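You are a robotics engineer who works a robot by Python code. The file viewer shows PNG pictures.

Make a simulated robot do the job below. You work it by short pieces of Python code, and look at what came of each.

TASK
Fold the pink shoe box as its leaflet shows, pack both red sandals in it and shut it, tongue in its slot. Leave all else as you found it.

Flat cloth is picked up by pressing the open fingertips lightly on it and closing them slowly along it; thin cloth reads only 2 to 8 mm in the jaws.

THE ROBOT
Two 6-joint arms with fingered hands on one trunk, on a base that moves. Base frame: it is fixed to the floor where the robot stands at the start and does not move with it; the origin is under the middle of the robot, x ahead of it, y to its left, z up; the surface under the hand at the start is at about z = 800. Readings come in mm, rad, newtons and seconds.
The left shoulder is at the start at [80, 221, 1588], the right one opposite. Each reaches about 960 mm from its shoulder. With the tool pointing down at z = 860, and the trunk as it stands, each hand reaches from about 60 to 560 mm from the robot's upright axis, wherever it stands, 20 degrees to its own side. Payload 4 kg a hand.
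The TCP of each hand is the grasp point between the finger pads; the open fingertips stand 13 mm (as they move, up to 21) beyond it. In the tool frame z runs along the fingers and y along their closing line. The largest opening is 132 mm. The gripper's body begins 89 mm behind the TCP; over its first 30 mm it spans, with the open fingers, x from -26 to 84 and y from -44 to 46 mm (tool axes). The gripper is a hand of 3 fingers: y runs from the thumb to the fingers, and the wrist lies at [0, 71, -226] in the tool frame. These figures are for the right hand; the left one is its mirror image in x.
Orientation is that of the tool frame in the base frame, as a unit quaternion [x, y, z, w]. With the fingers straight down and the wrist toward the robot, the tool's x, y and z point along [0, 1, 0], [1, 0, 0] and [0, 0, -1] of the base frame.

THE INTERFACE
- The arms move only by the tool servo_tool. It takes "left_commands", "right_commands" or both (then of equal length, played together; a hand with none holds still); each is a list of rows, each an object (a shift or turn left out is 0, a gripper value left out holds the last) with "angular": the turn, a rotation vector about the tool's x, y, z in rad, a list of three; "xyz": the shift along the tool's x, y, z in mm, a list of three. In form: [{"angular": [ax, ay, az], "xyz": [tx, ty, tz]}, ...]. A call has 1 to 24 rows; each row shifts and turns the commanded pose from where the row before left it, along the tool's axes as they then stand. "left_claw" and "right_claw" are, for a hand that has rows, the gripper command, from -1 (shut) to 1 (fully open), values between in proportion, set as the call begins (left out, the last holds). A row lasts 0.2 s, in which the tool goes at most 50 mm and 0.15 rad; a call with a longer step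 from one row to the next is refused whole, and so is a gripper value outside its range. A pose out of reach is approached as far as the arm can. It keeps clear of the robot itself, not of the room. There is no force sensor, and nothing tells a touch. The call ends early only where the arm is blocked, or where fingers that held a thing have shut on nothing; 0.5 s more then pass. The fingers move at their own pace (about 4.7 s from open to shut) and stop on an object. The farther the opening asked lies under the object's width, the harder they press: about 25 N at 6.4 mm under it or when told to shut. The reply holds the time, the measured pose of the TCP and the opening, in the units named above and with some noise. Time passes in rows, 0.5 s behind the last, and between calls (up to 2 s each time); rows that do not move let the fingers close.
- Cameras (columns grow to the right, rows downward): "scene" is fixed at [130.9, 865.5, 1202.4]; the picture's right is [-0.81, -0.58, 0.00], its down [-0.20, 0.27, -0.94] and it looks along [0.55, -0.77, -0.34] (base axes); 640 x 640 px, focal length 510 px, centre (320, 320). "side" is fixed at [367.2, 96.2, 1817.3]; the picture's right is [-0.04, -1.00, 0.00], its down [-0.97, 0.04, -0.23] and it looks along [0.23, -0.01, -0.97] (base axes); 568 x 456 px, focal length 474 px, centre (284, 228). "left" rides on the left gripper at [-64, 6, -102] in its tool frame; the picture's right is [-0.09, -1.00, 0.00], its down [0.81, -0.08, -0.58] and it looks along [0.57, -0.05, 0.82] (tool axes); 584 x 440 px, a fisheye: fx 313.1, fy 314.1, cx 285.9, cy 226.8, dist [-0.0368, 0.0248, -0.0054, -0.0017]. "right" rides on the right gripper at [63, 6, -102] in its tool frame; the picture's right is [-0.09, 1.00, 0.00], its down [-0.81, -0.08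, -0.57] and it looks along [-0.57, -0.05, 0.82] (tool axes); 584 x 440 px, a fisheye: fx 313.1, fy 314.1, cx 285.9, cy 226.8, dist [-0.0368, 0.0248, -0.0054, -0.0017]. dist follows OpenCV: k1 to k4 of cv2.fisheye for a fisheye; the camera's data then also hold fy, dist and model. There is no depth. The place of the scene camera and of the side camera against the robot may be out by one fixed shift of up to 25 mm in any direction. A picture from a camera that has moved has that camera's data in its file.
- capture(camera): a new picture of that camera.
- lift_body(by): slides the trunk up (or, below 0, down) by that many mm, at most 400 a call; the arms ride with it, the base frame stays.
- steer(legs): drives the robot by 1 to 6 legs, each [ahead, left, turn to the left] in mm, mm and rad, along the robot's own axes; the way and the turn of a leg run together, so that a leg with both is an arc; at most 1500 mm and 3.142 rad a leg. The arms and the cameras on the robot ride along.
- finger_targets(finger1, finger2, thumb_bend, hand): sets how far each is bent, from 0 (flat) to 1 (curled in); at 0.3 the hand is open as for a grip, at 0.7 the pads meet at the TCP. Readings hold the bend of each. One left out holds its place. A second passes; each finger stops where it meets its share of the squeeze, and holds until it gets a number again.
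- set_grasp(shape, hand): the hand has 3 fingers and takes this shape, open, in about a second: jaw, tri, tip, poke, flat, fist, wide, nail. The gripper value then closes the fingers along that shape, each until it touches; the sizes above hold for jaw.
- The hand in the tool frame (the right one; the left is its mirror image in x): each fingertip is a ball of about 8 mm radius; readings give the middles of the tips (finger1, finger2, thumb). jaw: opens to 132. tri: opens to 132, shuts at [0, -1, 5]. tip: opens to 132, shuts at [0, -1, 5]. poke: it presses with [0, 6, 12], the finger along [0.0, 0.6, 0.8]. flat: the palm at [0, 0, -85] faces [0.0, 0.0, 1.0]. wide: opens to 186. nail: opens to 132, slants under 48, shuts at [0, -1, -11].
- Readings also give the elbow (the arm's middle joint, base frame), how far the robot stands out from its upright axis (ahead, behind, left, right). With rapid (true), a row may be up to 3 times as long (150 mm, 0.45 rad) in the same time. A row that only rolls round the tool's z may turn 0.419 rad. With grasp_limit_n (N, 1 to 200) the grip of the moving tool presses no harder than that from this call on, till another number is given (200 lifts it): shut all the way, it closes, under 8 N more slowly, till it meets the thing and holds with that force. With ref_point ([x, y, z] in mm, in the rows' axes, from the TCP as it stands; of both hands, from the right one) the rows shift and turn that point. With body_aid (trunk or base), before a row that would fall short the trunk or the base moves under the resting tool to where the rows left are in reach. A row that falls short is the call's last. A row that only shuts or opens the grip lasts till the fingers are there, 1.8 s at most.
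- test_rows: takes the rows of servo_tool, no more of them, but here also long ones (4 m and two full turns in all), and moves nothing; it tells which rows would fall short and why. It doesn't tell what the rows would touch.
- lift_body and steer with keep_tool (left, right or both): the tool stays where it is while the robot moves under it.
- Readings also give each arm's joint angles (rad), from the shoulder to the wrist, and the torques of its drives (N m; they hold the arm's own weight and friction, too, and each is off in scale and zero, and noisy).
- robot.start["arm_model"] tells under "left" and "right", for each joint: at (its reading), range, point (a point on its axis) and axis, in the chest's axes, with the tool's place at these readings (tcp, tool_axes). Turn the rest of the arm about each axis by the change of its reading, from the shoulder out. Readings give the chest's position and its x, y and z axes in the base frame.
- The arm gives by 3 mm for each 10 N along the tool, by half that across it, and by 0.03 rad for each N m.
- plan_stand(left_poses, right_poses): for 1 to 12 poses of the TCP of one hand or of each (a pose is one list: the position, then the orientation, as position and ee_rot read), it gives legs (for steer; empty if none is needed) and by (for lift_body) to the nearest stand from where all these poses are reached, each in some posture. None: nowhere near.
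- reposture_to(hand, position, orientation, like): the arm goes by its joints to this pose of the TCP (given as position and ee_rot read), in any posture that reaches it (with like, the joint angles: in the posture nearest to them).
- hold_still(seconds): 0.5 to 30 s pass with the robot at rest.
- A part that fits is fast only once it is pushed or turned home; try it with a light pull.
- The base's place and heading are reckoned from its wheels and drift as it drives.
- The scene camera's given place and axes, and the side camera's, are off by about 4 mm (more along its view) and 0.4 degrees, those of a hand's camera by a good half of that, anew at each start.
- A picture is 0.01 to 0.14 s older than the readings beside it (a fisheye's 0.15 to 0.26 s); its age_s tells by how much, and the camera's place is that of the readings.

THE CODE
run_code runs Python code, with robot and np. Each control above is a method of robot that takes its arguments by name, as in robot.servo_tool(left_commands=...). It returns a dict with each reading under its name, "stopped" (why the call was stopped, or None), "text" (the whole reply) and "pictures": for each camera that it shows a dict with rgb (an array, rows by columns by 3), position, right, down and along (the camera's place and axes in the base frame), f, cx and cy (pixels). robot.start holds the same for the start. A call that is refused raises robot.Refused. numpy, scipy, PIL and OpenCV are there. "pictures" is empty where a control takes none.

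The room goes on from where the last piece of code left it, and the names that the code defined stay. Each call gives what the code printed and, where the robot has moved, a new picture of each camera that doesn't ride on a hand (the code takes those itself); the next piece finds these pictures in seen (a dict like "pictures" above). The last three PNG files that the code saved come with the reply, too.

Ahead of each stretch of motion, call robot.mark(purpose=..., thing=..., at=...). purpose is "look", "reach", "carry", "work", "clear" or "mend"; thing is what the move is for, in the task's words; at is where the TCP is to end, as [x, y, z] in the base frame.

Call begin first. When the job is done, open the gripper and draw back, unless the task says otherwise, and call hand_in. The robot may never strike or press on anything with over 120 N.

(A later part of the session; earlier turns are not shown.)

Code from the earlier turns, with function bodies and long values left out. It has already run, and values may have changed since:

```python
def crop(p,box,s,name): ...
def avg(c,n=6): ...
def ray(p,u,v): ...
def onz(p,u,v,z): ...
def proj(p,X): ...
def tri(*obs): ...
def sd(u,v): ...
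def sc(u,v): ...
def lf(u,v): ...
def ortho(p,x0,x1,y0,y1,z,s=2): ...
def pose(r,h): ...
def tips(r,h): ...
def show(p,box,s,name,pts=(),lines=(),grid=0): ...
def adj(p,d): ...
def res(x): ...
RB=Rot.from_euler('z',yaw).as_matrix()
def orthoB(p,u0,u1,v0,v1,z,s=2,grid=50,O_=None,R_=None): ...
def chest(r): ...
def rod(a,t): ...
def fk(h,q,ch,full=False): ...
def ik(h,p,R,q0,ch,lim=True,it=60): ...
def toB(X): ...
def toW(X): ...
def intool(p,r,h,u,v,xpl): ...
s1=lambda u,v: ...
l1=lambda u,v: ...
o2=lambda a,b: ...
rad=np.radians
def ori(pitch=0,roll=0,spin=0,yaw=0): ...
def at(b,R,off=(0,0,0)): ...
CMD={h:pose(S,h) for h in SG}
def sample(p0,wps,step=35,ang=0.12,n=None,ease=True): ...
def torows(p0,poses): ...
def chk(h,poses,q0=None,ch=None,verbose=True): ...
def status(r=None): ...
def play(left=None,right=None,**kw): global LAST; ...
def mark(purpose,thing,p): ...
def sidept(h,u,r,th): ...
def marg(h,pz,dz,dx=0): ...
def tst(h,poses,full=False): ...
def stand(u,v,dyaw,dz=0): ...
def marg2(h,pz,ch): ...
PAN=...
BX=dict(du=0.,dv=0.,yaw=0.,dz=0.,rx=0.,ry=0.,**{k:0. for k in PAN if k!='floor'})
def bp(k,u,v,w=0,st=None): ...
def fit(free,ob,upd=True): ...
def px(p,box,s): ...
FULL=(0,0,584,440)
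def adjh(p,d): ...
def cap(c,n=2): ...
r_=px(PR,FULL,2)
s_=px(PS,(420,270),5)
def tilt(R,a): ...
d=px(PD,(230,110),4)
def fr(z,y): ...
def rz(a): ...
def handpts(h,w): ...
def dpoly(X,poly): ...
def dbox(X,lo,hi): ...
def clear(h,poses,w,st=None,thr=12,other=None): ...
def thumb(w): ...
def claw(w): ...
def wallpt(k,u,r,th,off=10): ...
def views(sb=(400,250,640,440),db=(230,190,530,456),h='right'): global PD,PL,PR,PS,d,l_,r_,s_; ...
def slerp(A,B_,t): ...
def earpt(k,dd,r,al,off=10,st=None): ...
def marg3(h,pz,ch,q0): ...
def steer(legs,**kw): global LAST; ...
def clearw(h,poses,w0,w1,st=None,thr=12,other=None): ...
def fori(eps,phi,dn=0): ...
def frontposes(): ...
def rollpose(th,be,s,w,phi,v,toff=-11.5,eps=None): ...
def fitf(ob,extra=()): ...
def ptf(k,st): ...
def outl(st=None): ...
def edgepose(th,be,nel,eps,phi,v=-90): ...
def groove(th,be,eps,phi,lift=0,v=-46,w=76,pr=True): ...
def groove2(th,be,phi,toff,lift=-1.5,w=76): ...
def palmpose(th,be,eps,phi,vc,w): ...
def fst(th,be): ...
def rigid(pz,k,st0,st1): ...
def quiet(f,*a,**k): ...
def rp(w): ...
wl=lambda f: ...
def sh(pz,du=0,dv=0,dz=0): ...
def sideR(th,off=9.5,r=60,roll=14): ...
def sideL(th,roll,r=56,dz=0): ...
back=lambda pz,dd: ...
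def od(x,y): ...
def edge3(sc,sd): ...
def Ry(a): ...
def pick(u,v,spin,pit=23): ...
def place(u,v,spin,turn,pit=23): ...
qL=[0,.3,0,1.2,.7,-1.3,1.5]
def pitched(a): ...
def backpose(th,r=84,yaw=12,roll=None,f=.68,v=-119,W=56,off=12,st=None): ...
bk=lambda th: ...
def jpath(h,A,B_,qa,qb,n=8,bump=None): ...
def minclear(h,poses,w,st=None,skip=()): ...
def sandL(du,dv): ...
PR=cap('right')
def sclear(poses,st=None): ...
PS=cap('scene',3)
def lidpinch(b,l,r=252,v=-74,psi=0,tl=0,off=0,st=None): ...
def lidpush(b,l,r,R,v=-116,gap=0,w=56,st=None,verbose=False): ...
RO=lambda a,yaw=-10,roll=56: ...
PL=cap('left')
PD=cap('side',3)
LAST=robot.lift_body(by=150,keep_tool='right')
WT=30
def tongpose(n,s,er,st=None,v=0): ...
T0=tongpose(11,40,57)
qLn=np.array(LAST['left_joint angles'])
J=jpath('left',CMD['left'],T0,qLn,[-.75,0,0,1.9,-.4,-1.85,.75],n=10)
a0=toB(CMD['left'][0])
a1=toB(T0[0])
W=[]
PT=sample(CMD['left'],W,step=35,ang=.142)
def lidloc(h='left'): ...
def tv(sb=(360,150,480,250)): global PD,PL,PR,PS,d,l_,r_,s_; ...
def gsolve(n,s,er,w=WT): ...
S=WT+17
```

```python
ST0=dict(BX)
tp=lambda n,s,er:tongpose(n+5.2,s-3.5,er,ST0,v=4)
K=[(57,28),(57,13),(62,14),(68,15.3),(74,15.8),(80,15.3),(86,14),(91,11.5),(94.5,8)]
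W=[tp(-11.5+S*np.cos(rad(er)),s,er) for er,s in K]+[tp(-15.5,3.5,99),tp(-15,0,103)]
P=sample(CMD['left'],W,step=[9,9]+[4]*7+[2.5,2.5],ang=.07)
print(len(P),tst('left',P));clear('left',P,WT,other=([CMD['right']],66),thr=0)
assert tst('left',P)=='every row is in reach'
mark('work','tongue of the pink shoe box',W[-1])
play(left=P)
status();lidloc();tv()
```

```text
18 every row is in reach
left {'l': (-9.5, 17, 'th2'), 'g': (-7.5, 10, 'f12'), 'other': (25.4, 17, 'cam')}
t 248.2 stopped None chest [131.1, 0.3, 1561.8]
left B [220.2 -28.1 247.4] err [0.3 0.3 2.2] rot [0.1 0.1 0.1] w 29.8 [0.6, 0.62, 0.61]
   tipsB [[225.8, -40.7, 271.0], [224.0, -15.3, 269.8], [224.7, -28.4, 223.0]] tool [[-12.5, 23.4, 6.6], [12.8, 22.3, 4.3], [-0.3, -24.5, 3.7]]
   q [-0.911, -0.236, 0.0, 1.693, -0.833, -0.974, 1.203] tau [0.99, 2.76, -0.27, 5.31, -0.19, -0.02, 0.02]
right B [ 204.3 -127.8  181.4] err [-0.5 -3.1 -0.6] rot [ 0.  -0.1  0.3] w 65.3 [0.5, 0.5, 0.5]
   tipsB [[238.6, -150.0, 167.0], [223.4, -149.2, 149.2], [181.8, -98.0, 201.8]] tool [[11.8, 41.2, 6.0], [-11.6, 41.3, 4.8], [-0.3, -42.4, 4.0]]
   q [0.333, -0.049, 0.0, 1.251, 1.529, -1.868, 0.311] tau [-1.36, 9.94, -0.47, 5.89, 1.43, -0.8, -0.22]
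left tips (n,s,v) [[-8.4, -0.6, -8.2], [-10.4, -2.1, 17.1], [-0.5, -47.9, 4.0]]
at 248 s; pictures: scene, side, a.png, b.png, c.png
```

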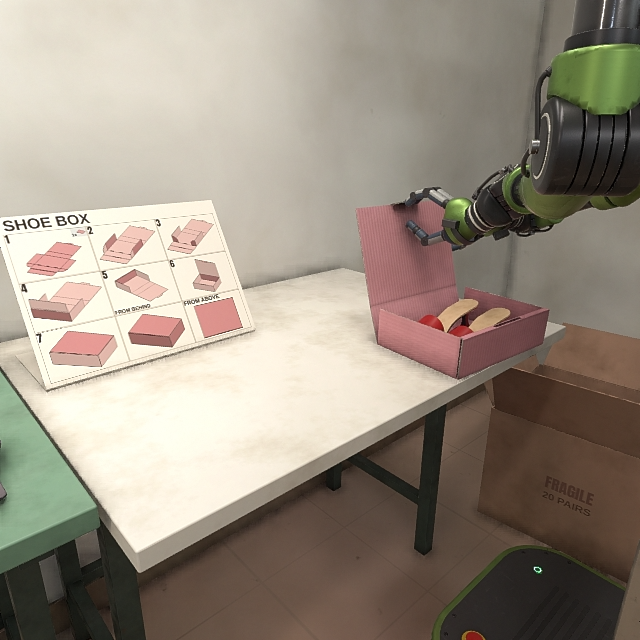

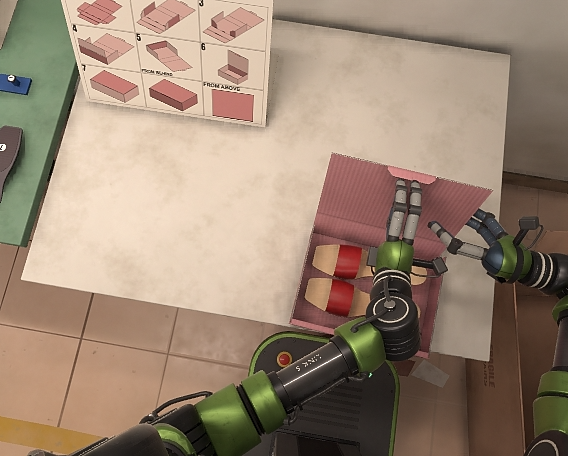

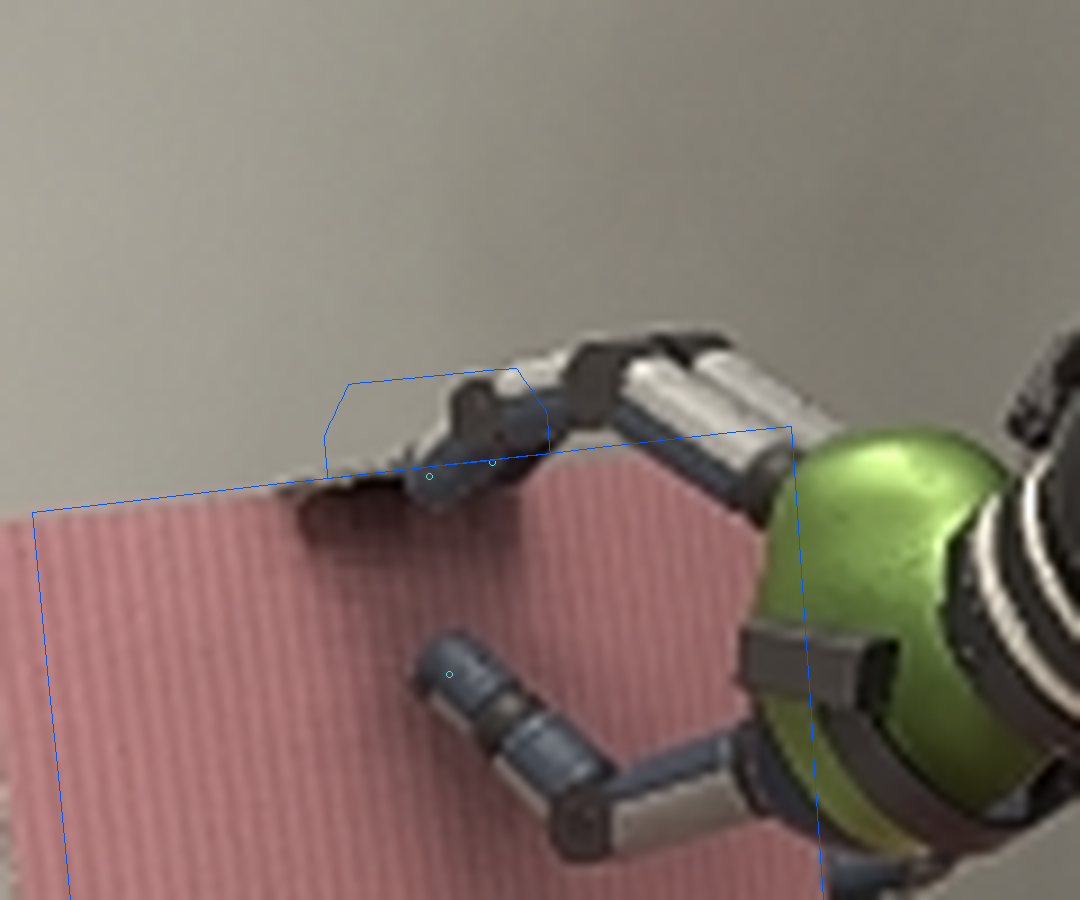

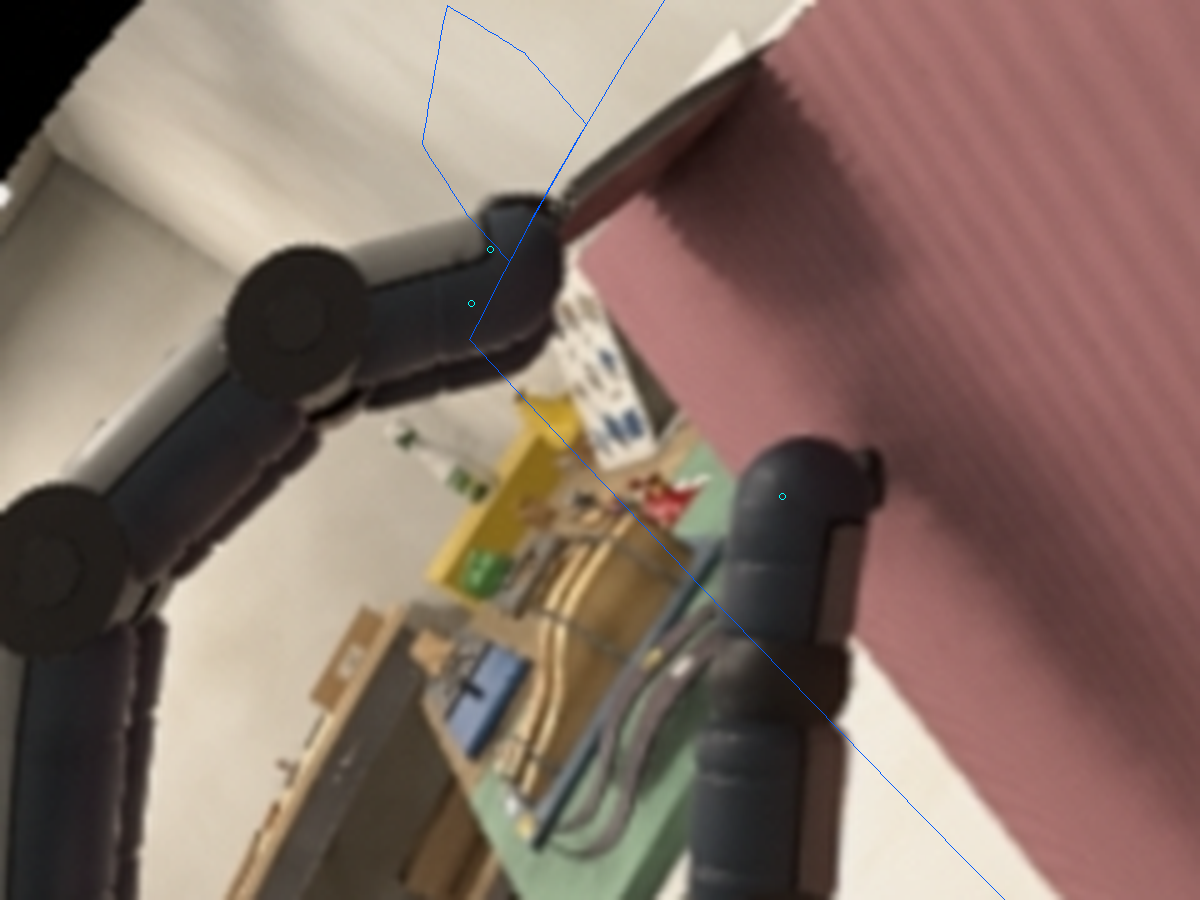

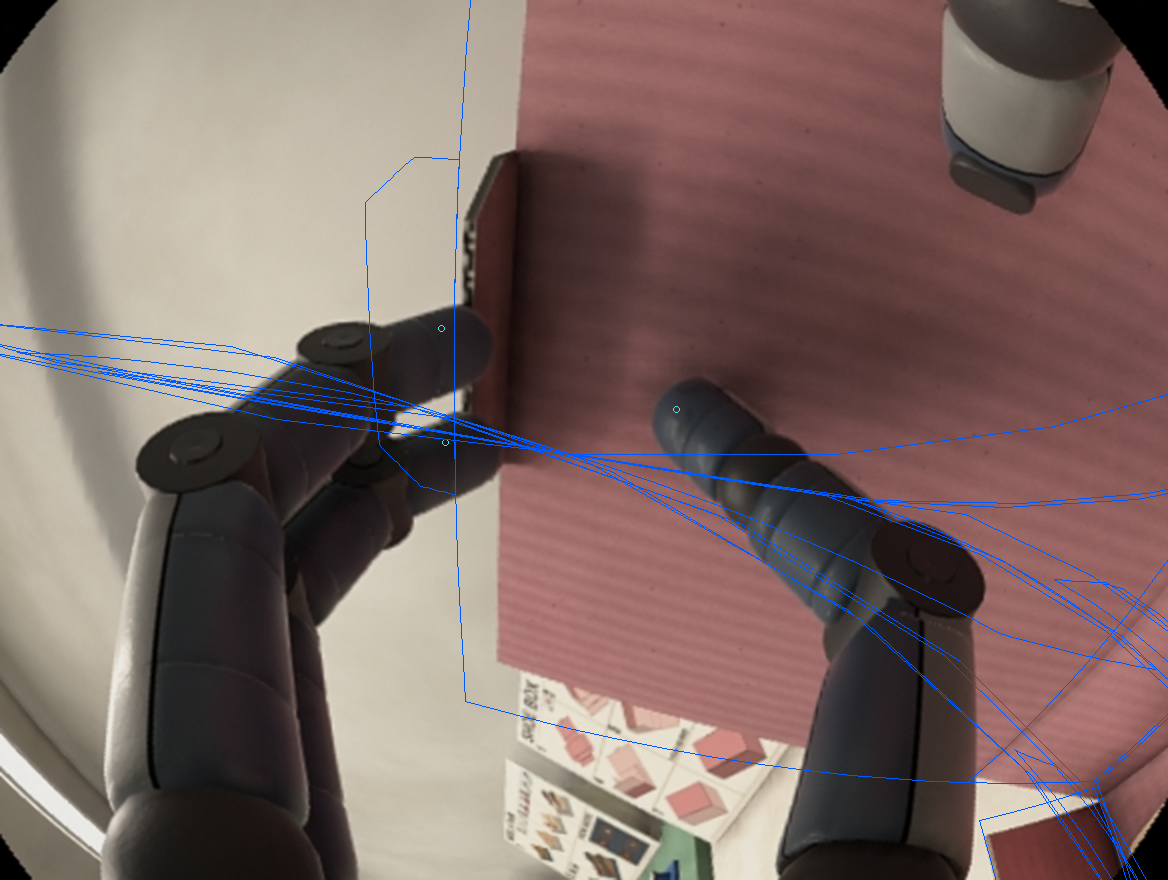

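```python
l0=l_;r0=r_
views((320,100,600,400),(230,100,530,366),'right')
show(PL,(200,60,320,250),6,'c.png')
```

```text
at 248 s; pictures: a.png, b.png, c.png
```

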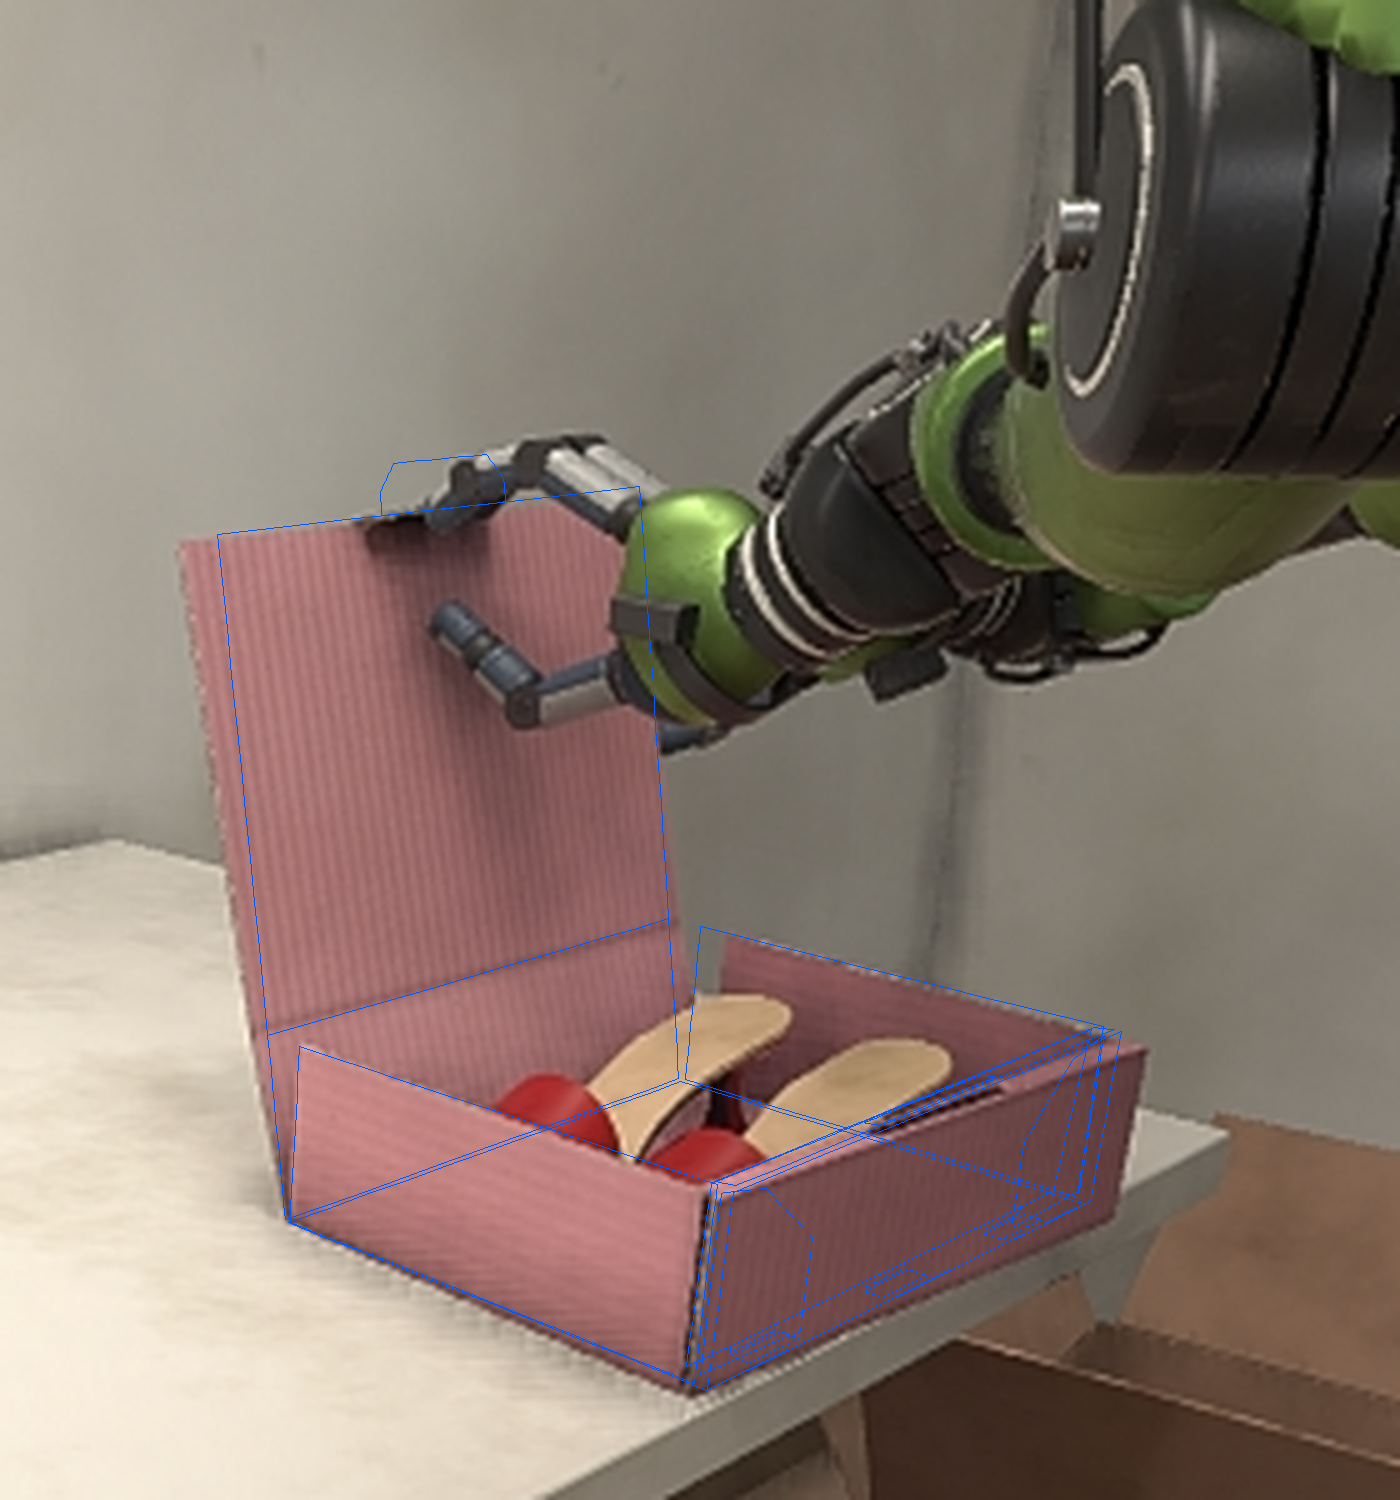

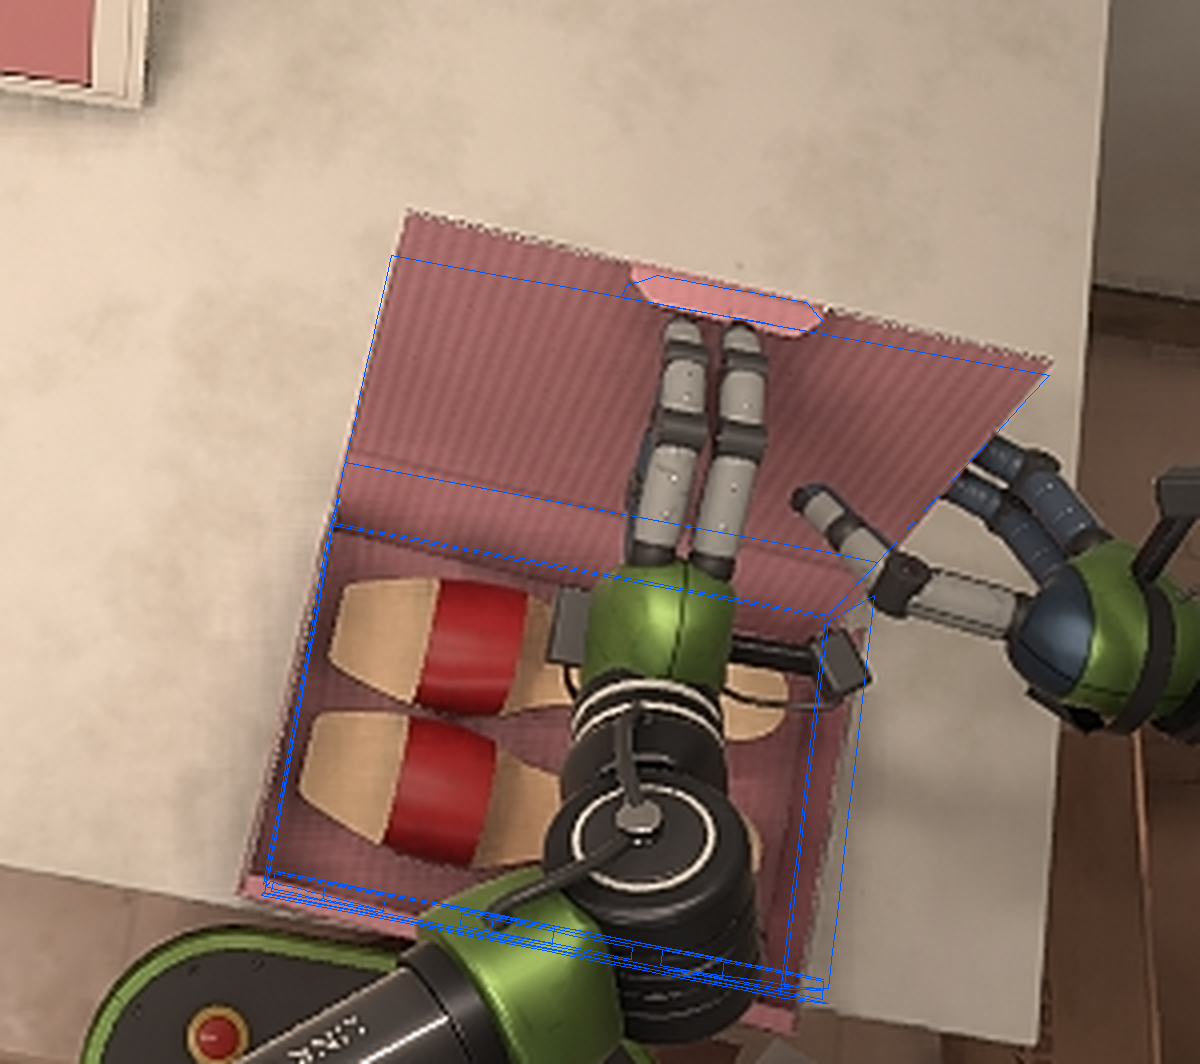

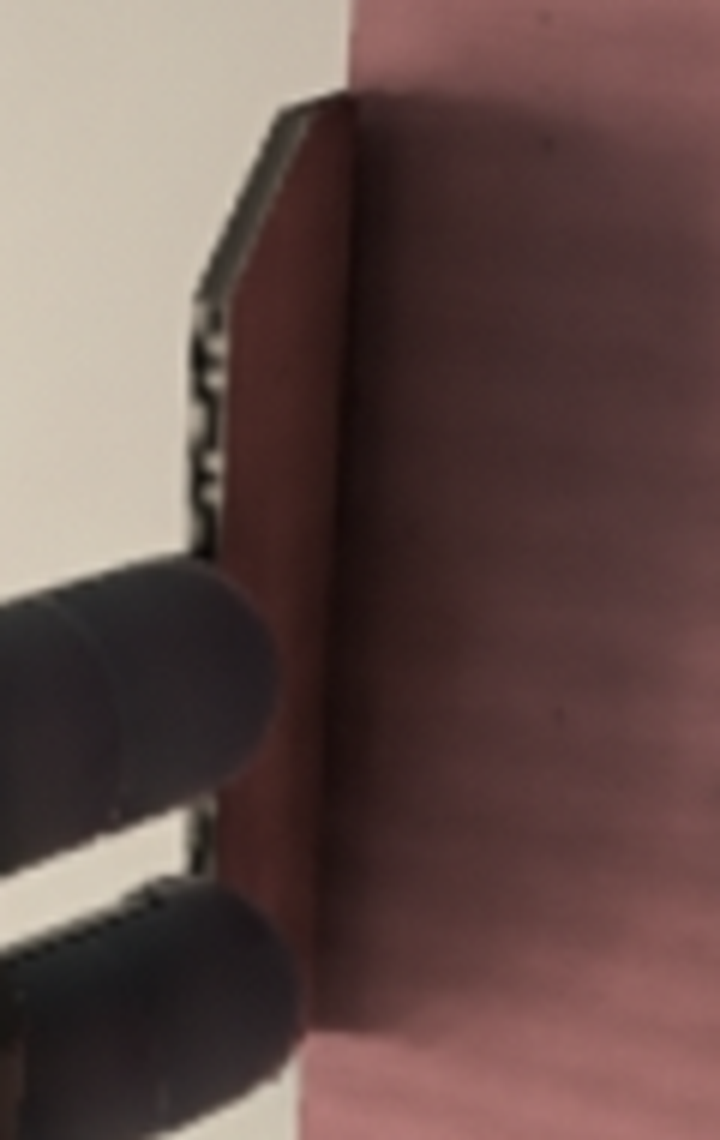

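```python
PAN['g']=('l',(473.5,0),(0,-1),[(473.5,41),(483,41),(493.3,30.7),(493.3,-30.7),(483,-41),(473.5,-41)])
lz=px(PL,(200,60,320,250),6);BX['g']=65
fit(['du','dv','yaw','b','l','g'],[(('l',473.5,136),d(406,211)),(('l',473.5,-136),d(1054,360)),(('l',473.5,136),s_(179,541)),
 (('f',-78,137),d(238,894)),(('f',-78,-137),d(795,1032)),(('f',-78,-137),s_(1148,1047)),(('f',-3,137),s_(690,1395)),(('f',-3,-137),s_(1114,1218)),(('floor',198,135.5),s_(286,1222)),
 (('l',473.5,136),r0(577,258)),(('l',473.5,136),l0(497,661)),(('g',473.5,-41),lz(352,92)),(('g',473.5,-41),r0(768,52)),(('g',493.3,-30.7),lz(212,295)),(('g',493.3,-30.7),r0(568,195)),(('g',483,-41),lz(296,108)),(('g',493.3,30.7),d(647,300)),(('g',493.3,-30.7),d(798,337))])
X=toB(tips(LAST,'right'));Rk,t=ptf('l',BX);print(((X-t)@Rk).round(1));lidloc()
A_=toB(tri(lz(352,92),r0(768,52))[0]);B_=toB(tri(lz(212,295),r0(568,195))[0]);D=(B_-A_)@Rk;print(D,np.degrees(np.arctan2(D[2],D[0])))
print(bp('f',-3,-137),bp('f',-3,137))
views((320,100,600,400),(230,100,530,366),'right')
```

```text
{'du': -25.8, 'dv': -14.6, 'yaw': -3.7, 'b': 87.4, 'l': -19.8, 'g': 96.2} res [[-1.9, 0.4], [-3.4, -1.0], [-1.1, 2.8], [-0.3, -0.0], [0.6, -0.3], [-1.2, 0.1], [0.8, 1.6], [-0.7, 0.3], [0.4, 1.1], [1.3, 2.2], [2.2, -4.0], [-1.2, -1.0], [-0.5, 0.5], [-0.4, -0.6], [0.9, 0.2], [-1.5, -0.2], [-2.0, 1.3], [-3.0, 0.3]]
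[[ 385.7 -117.9  -29.9]
 [ 363.4 -118.1  -22.7]
 [ 395.   -69.7   38.8]]
left tips (n,s,v) [[-28.1, 0.8, -9.7], [-30.8, -1.6, 15.5], [-11.5, -44.3, 2.5]]
[-2.  10.  20.4] 95.65455834385752
[ -38.9 -151.1   -0.4] [-21.1 122.3  -0.4]
at 248 s; pictures: a.png, b.png, c.png
```

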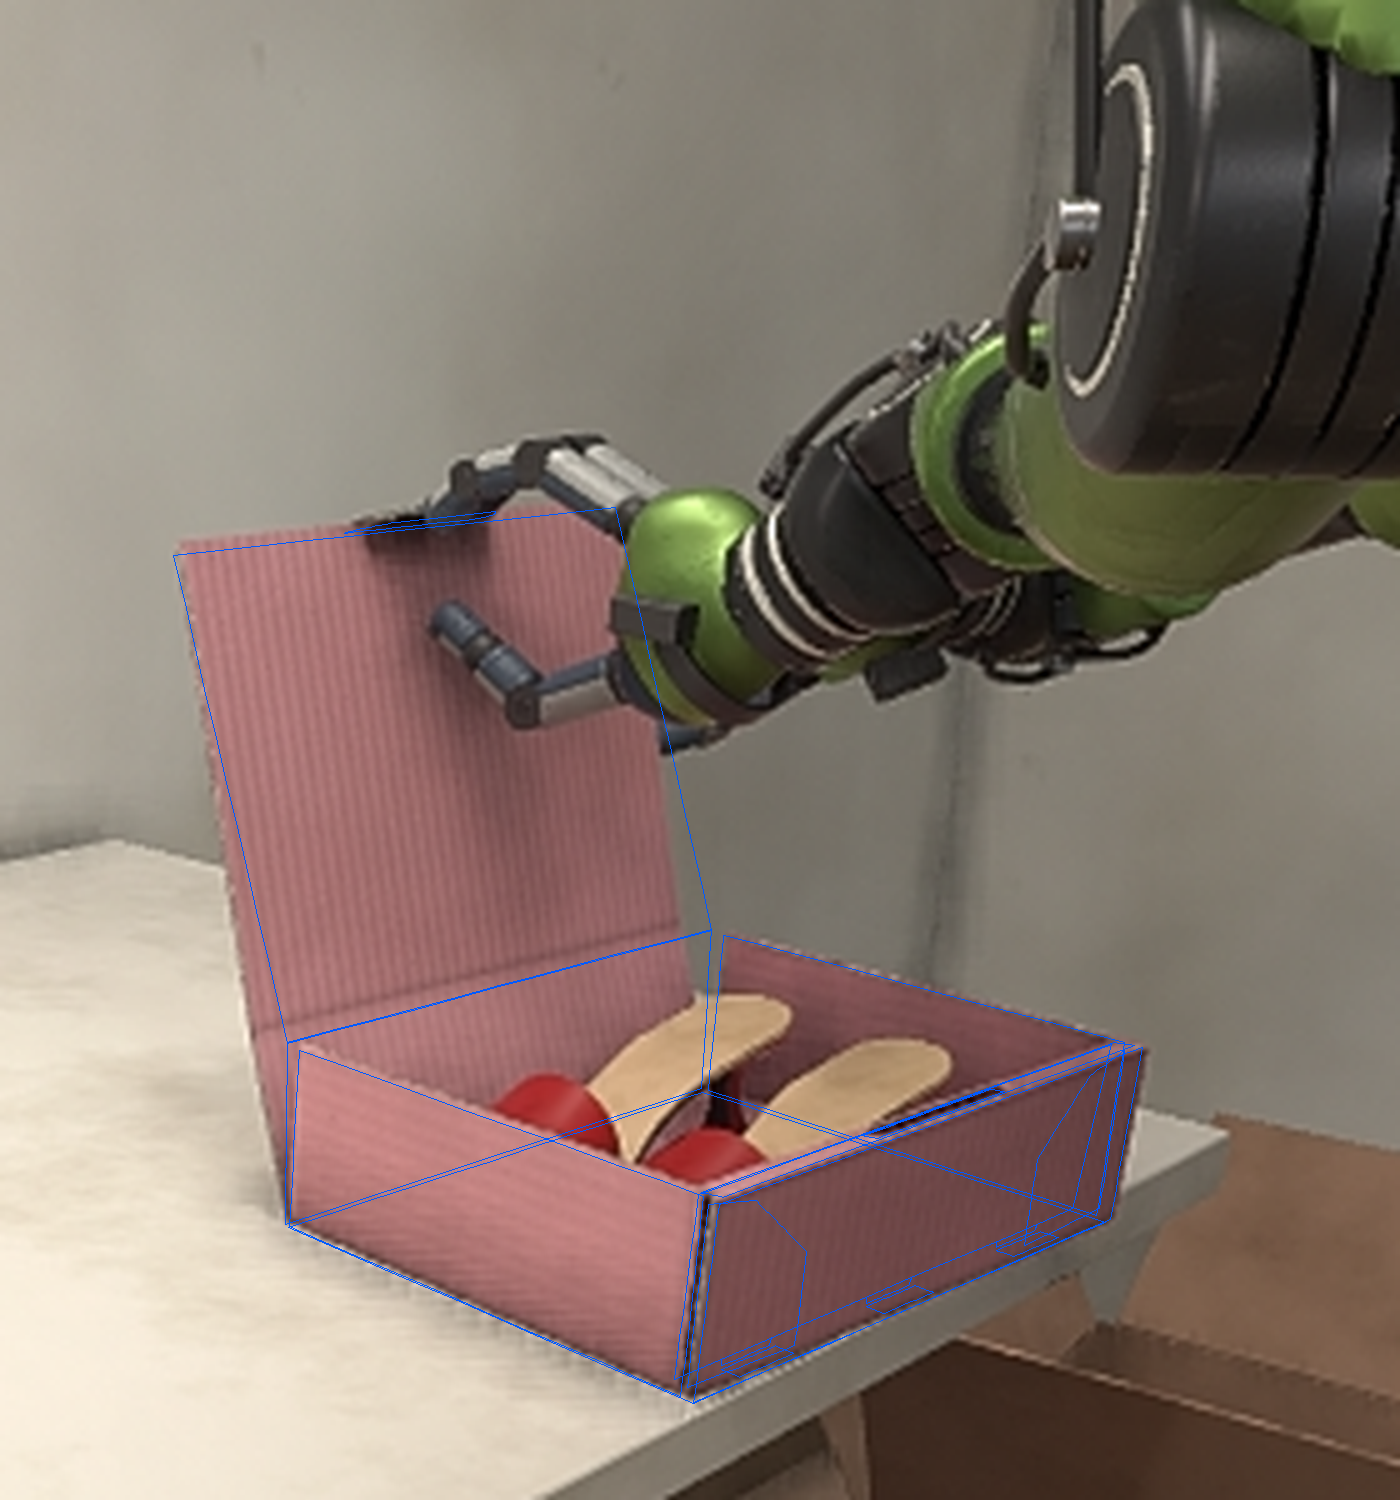

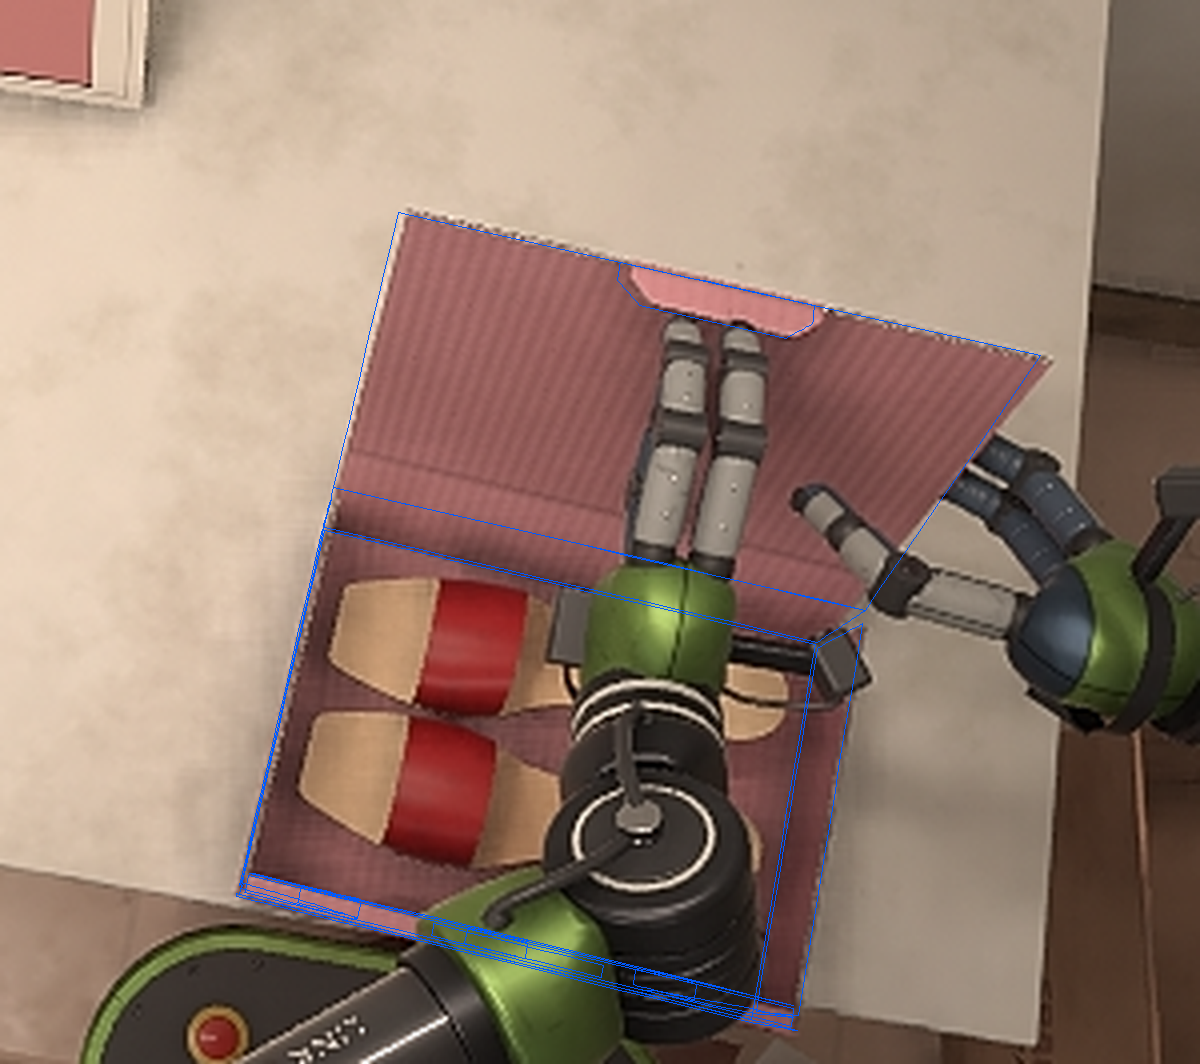

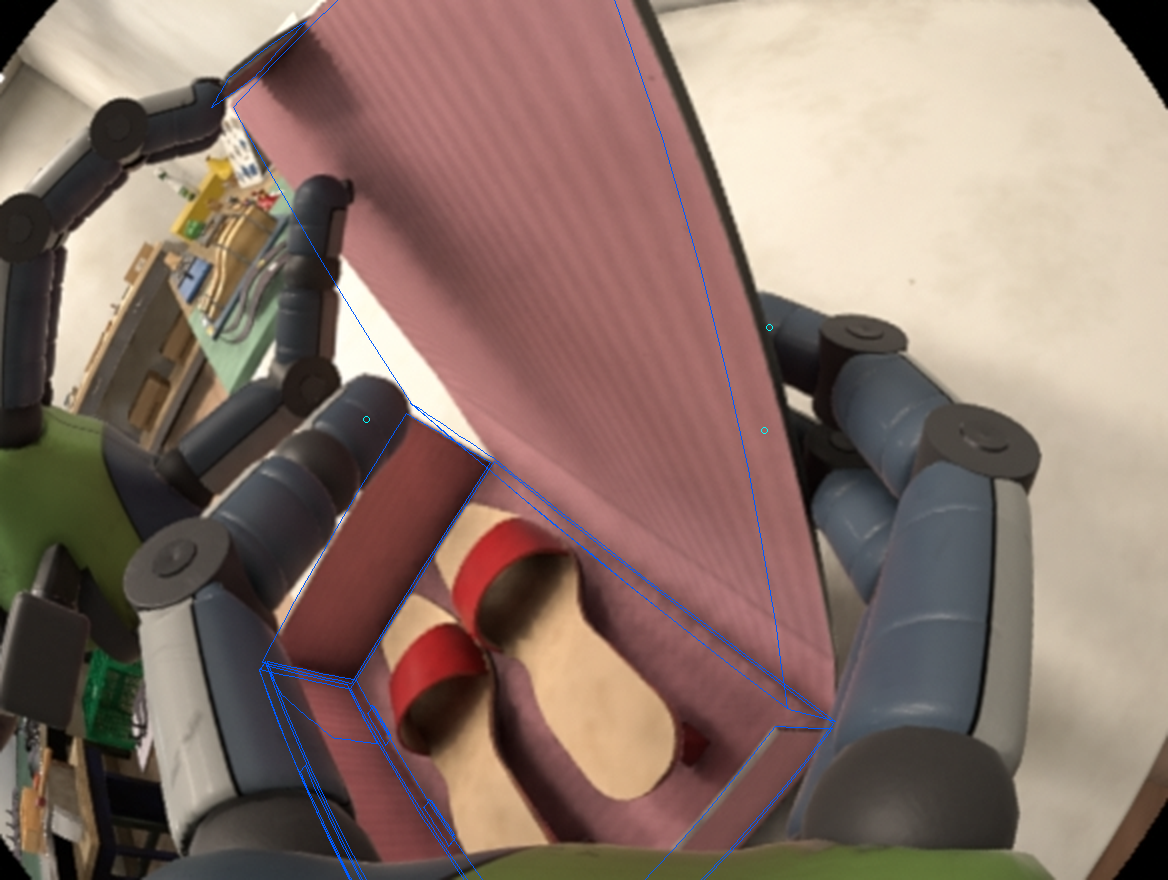

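```python
BX.update(b=73.5,l=-1,g=90)
fit(['du','dv','yaw','b','g'],[(('l',473.5,136),d(406,211)),(('l',473.5,-136),d(1054,360)),(('l',473.5,136),s_(179,541)),(('l',275,136),s_(250,1035)),(('l',275,-136),s_(680,922)),(('l',275,136),d(345,450)),
 (('f',-78,137),d(238,894)),(('f',-78,-137),d(795,1032)),(('f',-78,-137),s_(1148,1047)),(('f',-3,137),s_(690,1395)),(('f',-3,-137),s_(1114,1218)),(('floor',198,135.5),s_(286,1222)),
 (('l',473.5,136),r0(577,258)),(('l',473.5,136),l0(497,661)),(('g',473.5,-41),lz(352,92)),(('g',473.5,-41),r0(768,52)),(('g',493.3,-30.7),lz(212,295)),(('g',493.3,-30.7),r0(568,195))])
Rk,t=ptf('l',BX);print(((toB(tips(LAST,'right'))-t)@Rk).round(1),((A_-t)@Rk).round(1),((B_-t)@Rk).round(1));lidloc()
print((Rk.T@RB.T@CMD['right'][1]).round(2).tolist())
print(minclear('right',[pose(LAST,'right')],66))
def lori(a,zn,yn,be):
    Rk,_=ptf('l',dict(BX,b=a,l=0));e,vv,n=Rk[:,0],Rk[:,1],-Rk[:,2];c_,s=np.cos(rad(be)),np.sin(rad(be))
    return fr(zn*n+np.sqrt(1-zn*zn)*(c_*vv-s*e),yn*n+np.sqrt(1-yn*yn)*(-s*vv-c_*e))
b0=BX['b']
RS=[(b0,215,-118,lori(73,.32,.62,22)),(b0,256,-112,lori(73,.05,.28,28)),(b0+1,262,-66,lori(73,-.18,-.1,32)),(b0+3,262,-26,lori(76,-.25,-.28,34)),(83,250,-22,lori(78,-.25,-.3,34))]
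RW=[lidpush(b,-1,r,R,v=v,w=66,verbose=True) for b,r,v,R in RS]
```

```text
{'du': -27.6, 'dv': -13.7, 'yaw': -3.8, 'b': 73.4, 'g': 99.0} res [[-1.8, -0.9], [-2.8, -2.0], [-1.5, 1.4], [1.5, 1.1], [0.3, 1.4], [-1.3, 1.9], [-0.9, 0.8], [-0.0, 0.8], [-0.3, 0.5], [1.3, 2.0], [0.1, 0.7], [0.9, 1.4], [-0.0, -0.2], [-1.1, -5.4], [-7.3, -1.0], [-3.8, -3.6], [-0.5, 0.2], [0.8, 0.1]]
[[ 380.8 -118.2  -22.6]
 [ 359.2 -118.5  -13.6]
 [ 395.8  -70.1   45.2]] [472.  -40.8   0.7] [471.7 -30.8  21.2]
left tips (n,s,v) [[-27.9, 0.3, -10.0], [-30.9, -1.9, 15.2], [-15.2, -46.0, 2.2]]
[[0.93, -0.31, -0.19], [-0.03, -0.59, 0.8], [-0.36, -0.74, -0.56]]
-1.1483097377229914
b73.40405686504431 l-1 off 11.2 contact f22 [-12.  47. -12.] other th2 18.2 thumb [278. -79.  28.]  0.32  0.11 -1.92  0.99/626  [ 234. -134.  241.]
b73.40405686504431 l-1 off 8.7 contact f22 [-12.  41.   5.] other th2 44.3 thumb [329. -73.   4.]  0.27  0.27 -1.87  1.51/642  [ 260. -130.  279.]
b74.40405686504431 l-1 off 8.7 contact f22 [-12.  41.   5.] other palm 49.9 thumb [330. -21. -29.]  0.14  0.37 -1.70  1.88/665  [276. -81. 277.]
b76.40405686504431 l-1 off 8.7 contact f22 [-12.  41.   5.] other th2 52.2 thumb [322.  23. -41.]  0.05  0.36 -1.57  2.03/658  [273. -39. 274.]
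b83 l-1 off 8.7 contact f22 [-12.  41.   5.] other th2 46.7 thumb [306.  27. -48.]  0.05  0.25 -1.55  2.05/633  [242. -33. 269.]
at 248 s; pictures: none, as the robot has not moved
```

```python
BX['g']=90
ST1=dict(BX,b=83,l=-1)
PRr=sample(CMD['right'],RW[:4],step=20,ang=.13)
c0=CMD['left']
H=tongpose(-8,30,80,ST1,v=-6)
PLf=sample(c0,[sh(c0,-22,0,10),H],step=10)
print(len(PRr),len(PLf),tst('right',PRr),tst('left',PLf))
PLf+= [PLf[-1]]*(len(PRr)-len(PLf))
clear('right',PRr,66,other=(PLf,WT),thr=25);clear('left',PLf,WT,thr=25);clear('left',[H],WT,st=dict(ST1,g=50),thr=25,other=([RW[4]],66))
print([round(minclear('right',[p],66),1) for p in PRr])
assert tst('right',PRr)==tst('left',PLf)=='every row is in reach'
mark('work','lid of the pink shoe box',RW[3])
play(left=PLf,right=PRr)
BX.update(b=b0+3,g=60);status()
views((320,100,600,400),(230,100,530,366),'left');show(PR,FULL,2,'a.png',tips(LAST,'right'),outl())
```

```text
14 7 every row is in reach every row is in reach
right {'l': (-9.7, 13, 'f21'), 'g': (1.0, 13, 'f22'), 'other': (34.8, 0, 'th0')}
left {'l': (10.4, 0, 'th2'), 'g': (5.4, 0, 'f12')}
left {'l': (7.4, 0, 'th2'), 'g': (9.3, 0, 'f12'), 'other': (14.9, 0, 'th2')}
[np.float64(-1.6), np.float64(-0.3), np.float64(0.2), np.float64(0.1), np.float64(-0.5), np.float64(-1.3), np.float64(-1.3), np.float64(0.3), np.float64(0.9), np.float64(-0.3), np.float64(-3.1), np.float64(-6.4), np.float64(-8.8), np.float64(-9.7)]
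t 251.6 stopped None chest [133.0, 0.3, 1562.5]
left B [193.  -34.3 284.1] err [0.9 0.1 1.1] rot [-0.2 -0.   0.3] w 29.8 [0.61, 0.61, 0.61]
   tipsB [[203.9, -48.0, 305.3], [206.3, -22.6, 304.3], [189.2, -33.8, 259.4]] tool [[-13.0, 23.7, 4.6], [12.5, 23.1, 5.7], [0.4, -24.7, 4.0]]
   q [-0.89, -0.246, 0.0, 2.028, -0.407, -1.391, 0.819] tau [0.79, 4.53, -0.09, 6.61, -0.3, 0.49, -0.08]
right B [272.  -41.8 273.8] err [-1.5 -2.8 -0.2] rot [-0.1 -0.1  0.4] w 65.2 [0.5, 0.5, 0.5]
   tipsB [[260.2, -60.3, 236.5], [241.4, -61.3, 250.4], [290.5, -14.4, 300.7]] tool [[11.8, 41.2, 6.0], [-11.6, 41.3, 4.8], [-0.3, -42.4, 4.0]]
   q [0.058, 0.339, 0.0, 1.093, 1.646, -1.58, 2.04] tau [-1.72, 19.07, -0.65, 6.99, 1.58, -0.29, 0.05]
at 252 s; pictures: scene, side, b.png, c.png, a.png
```

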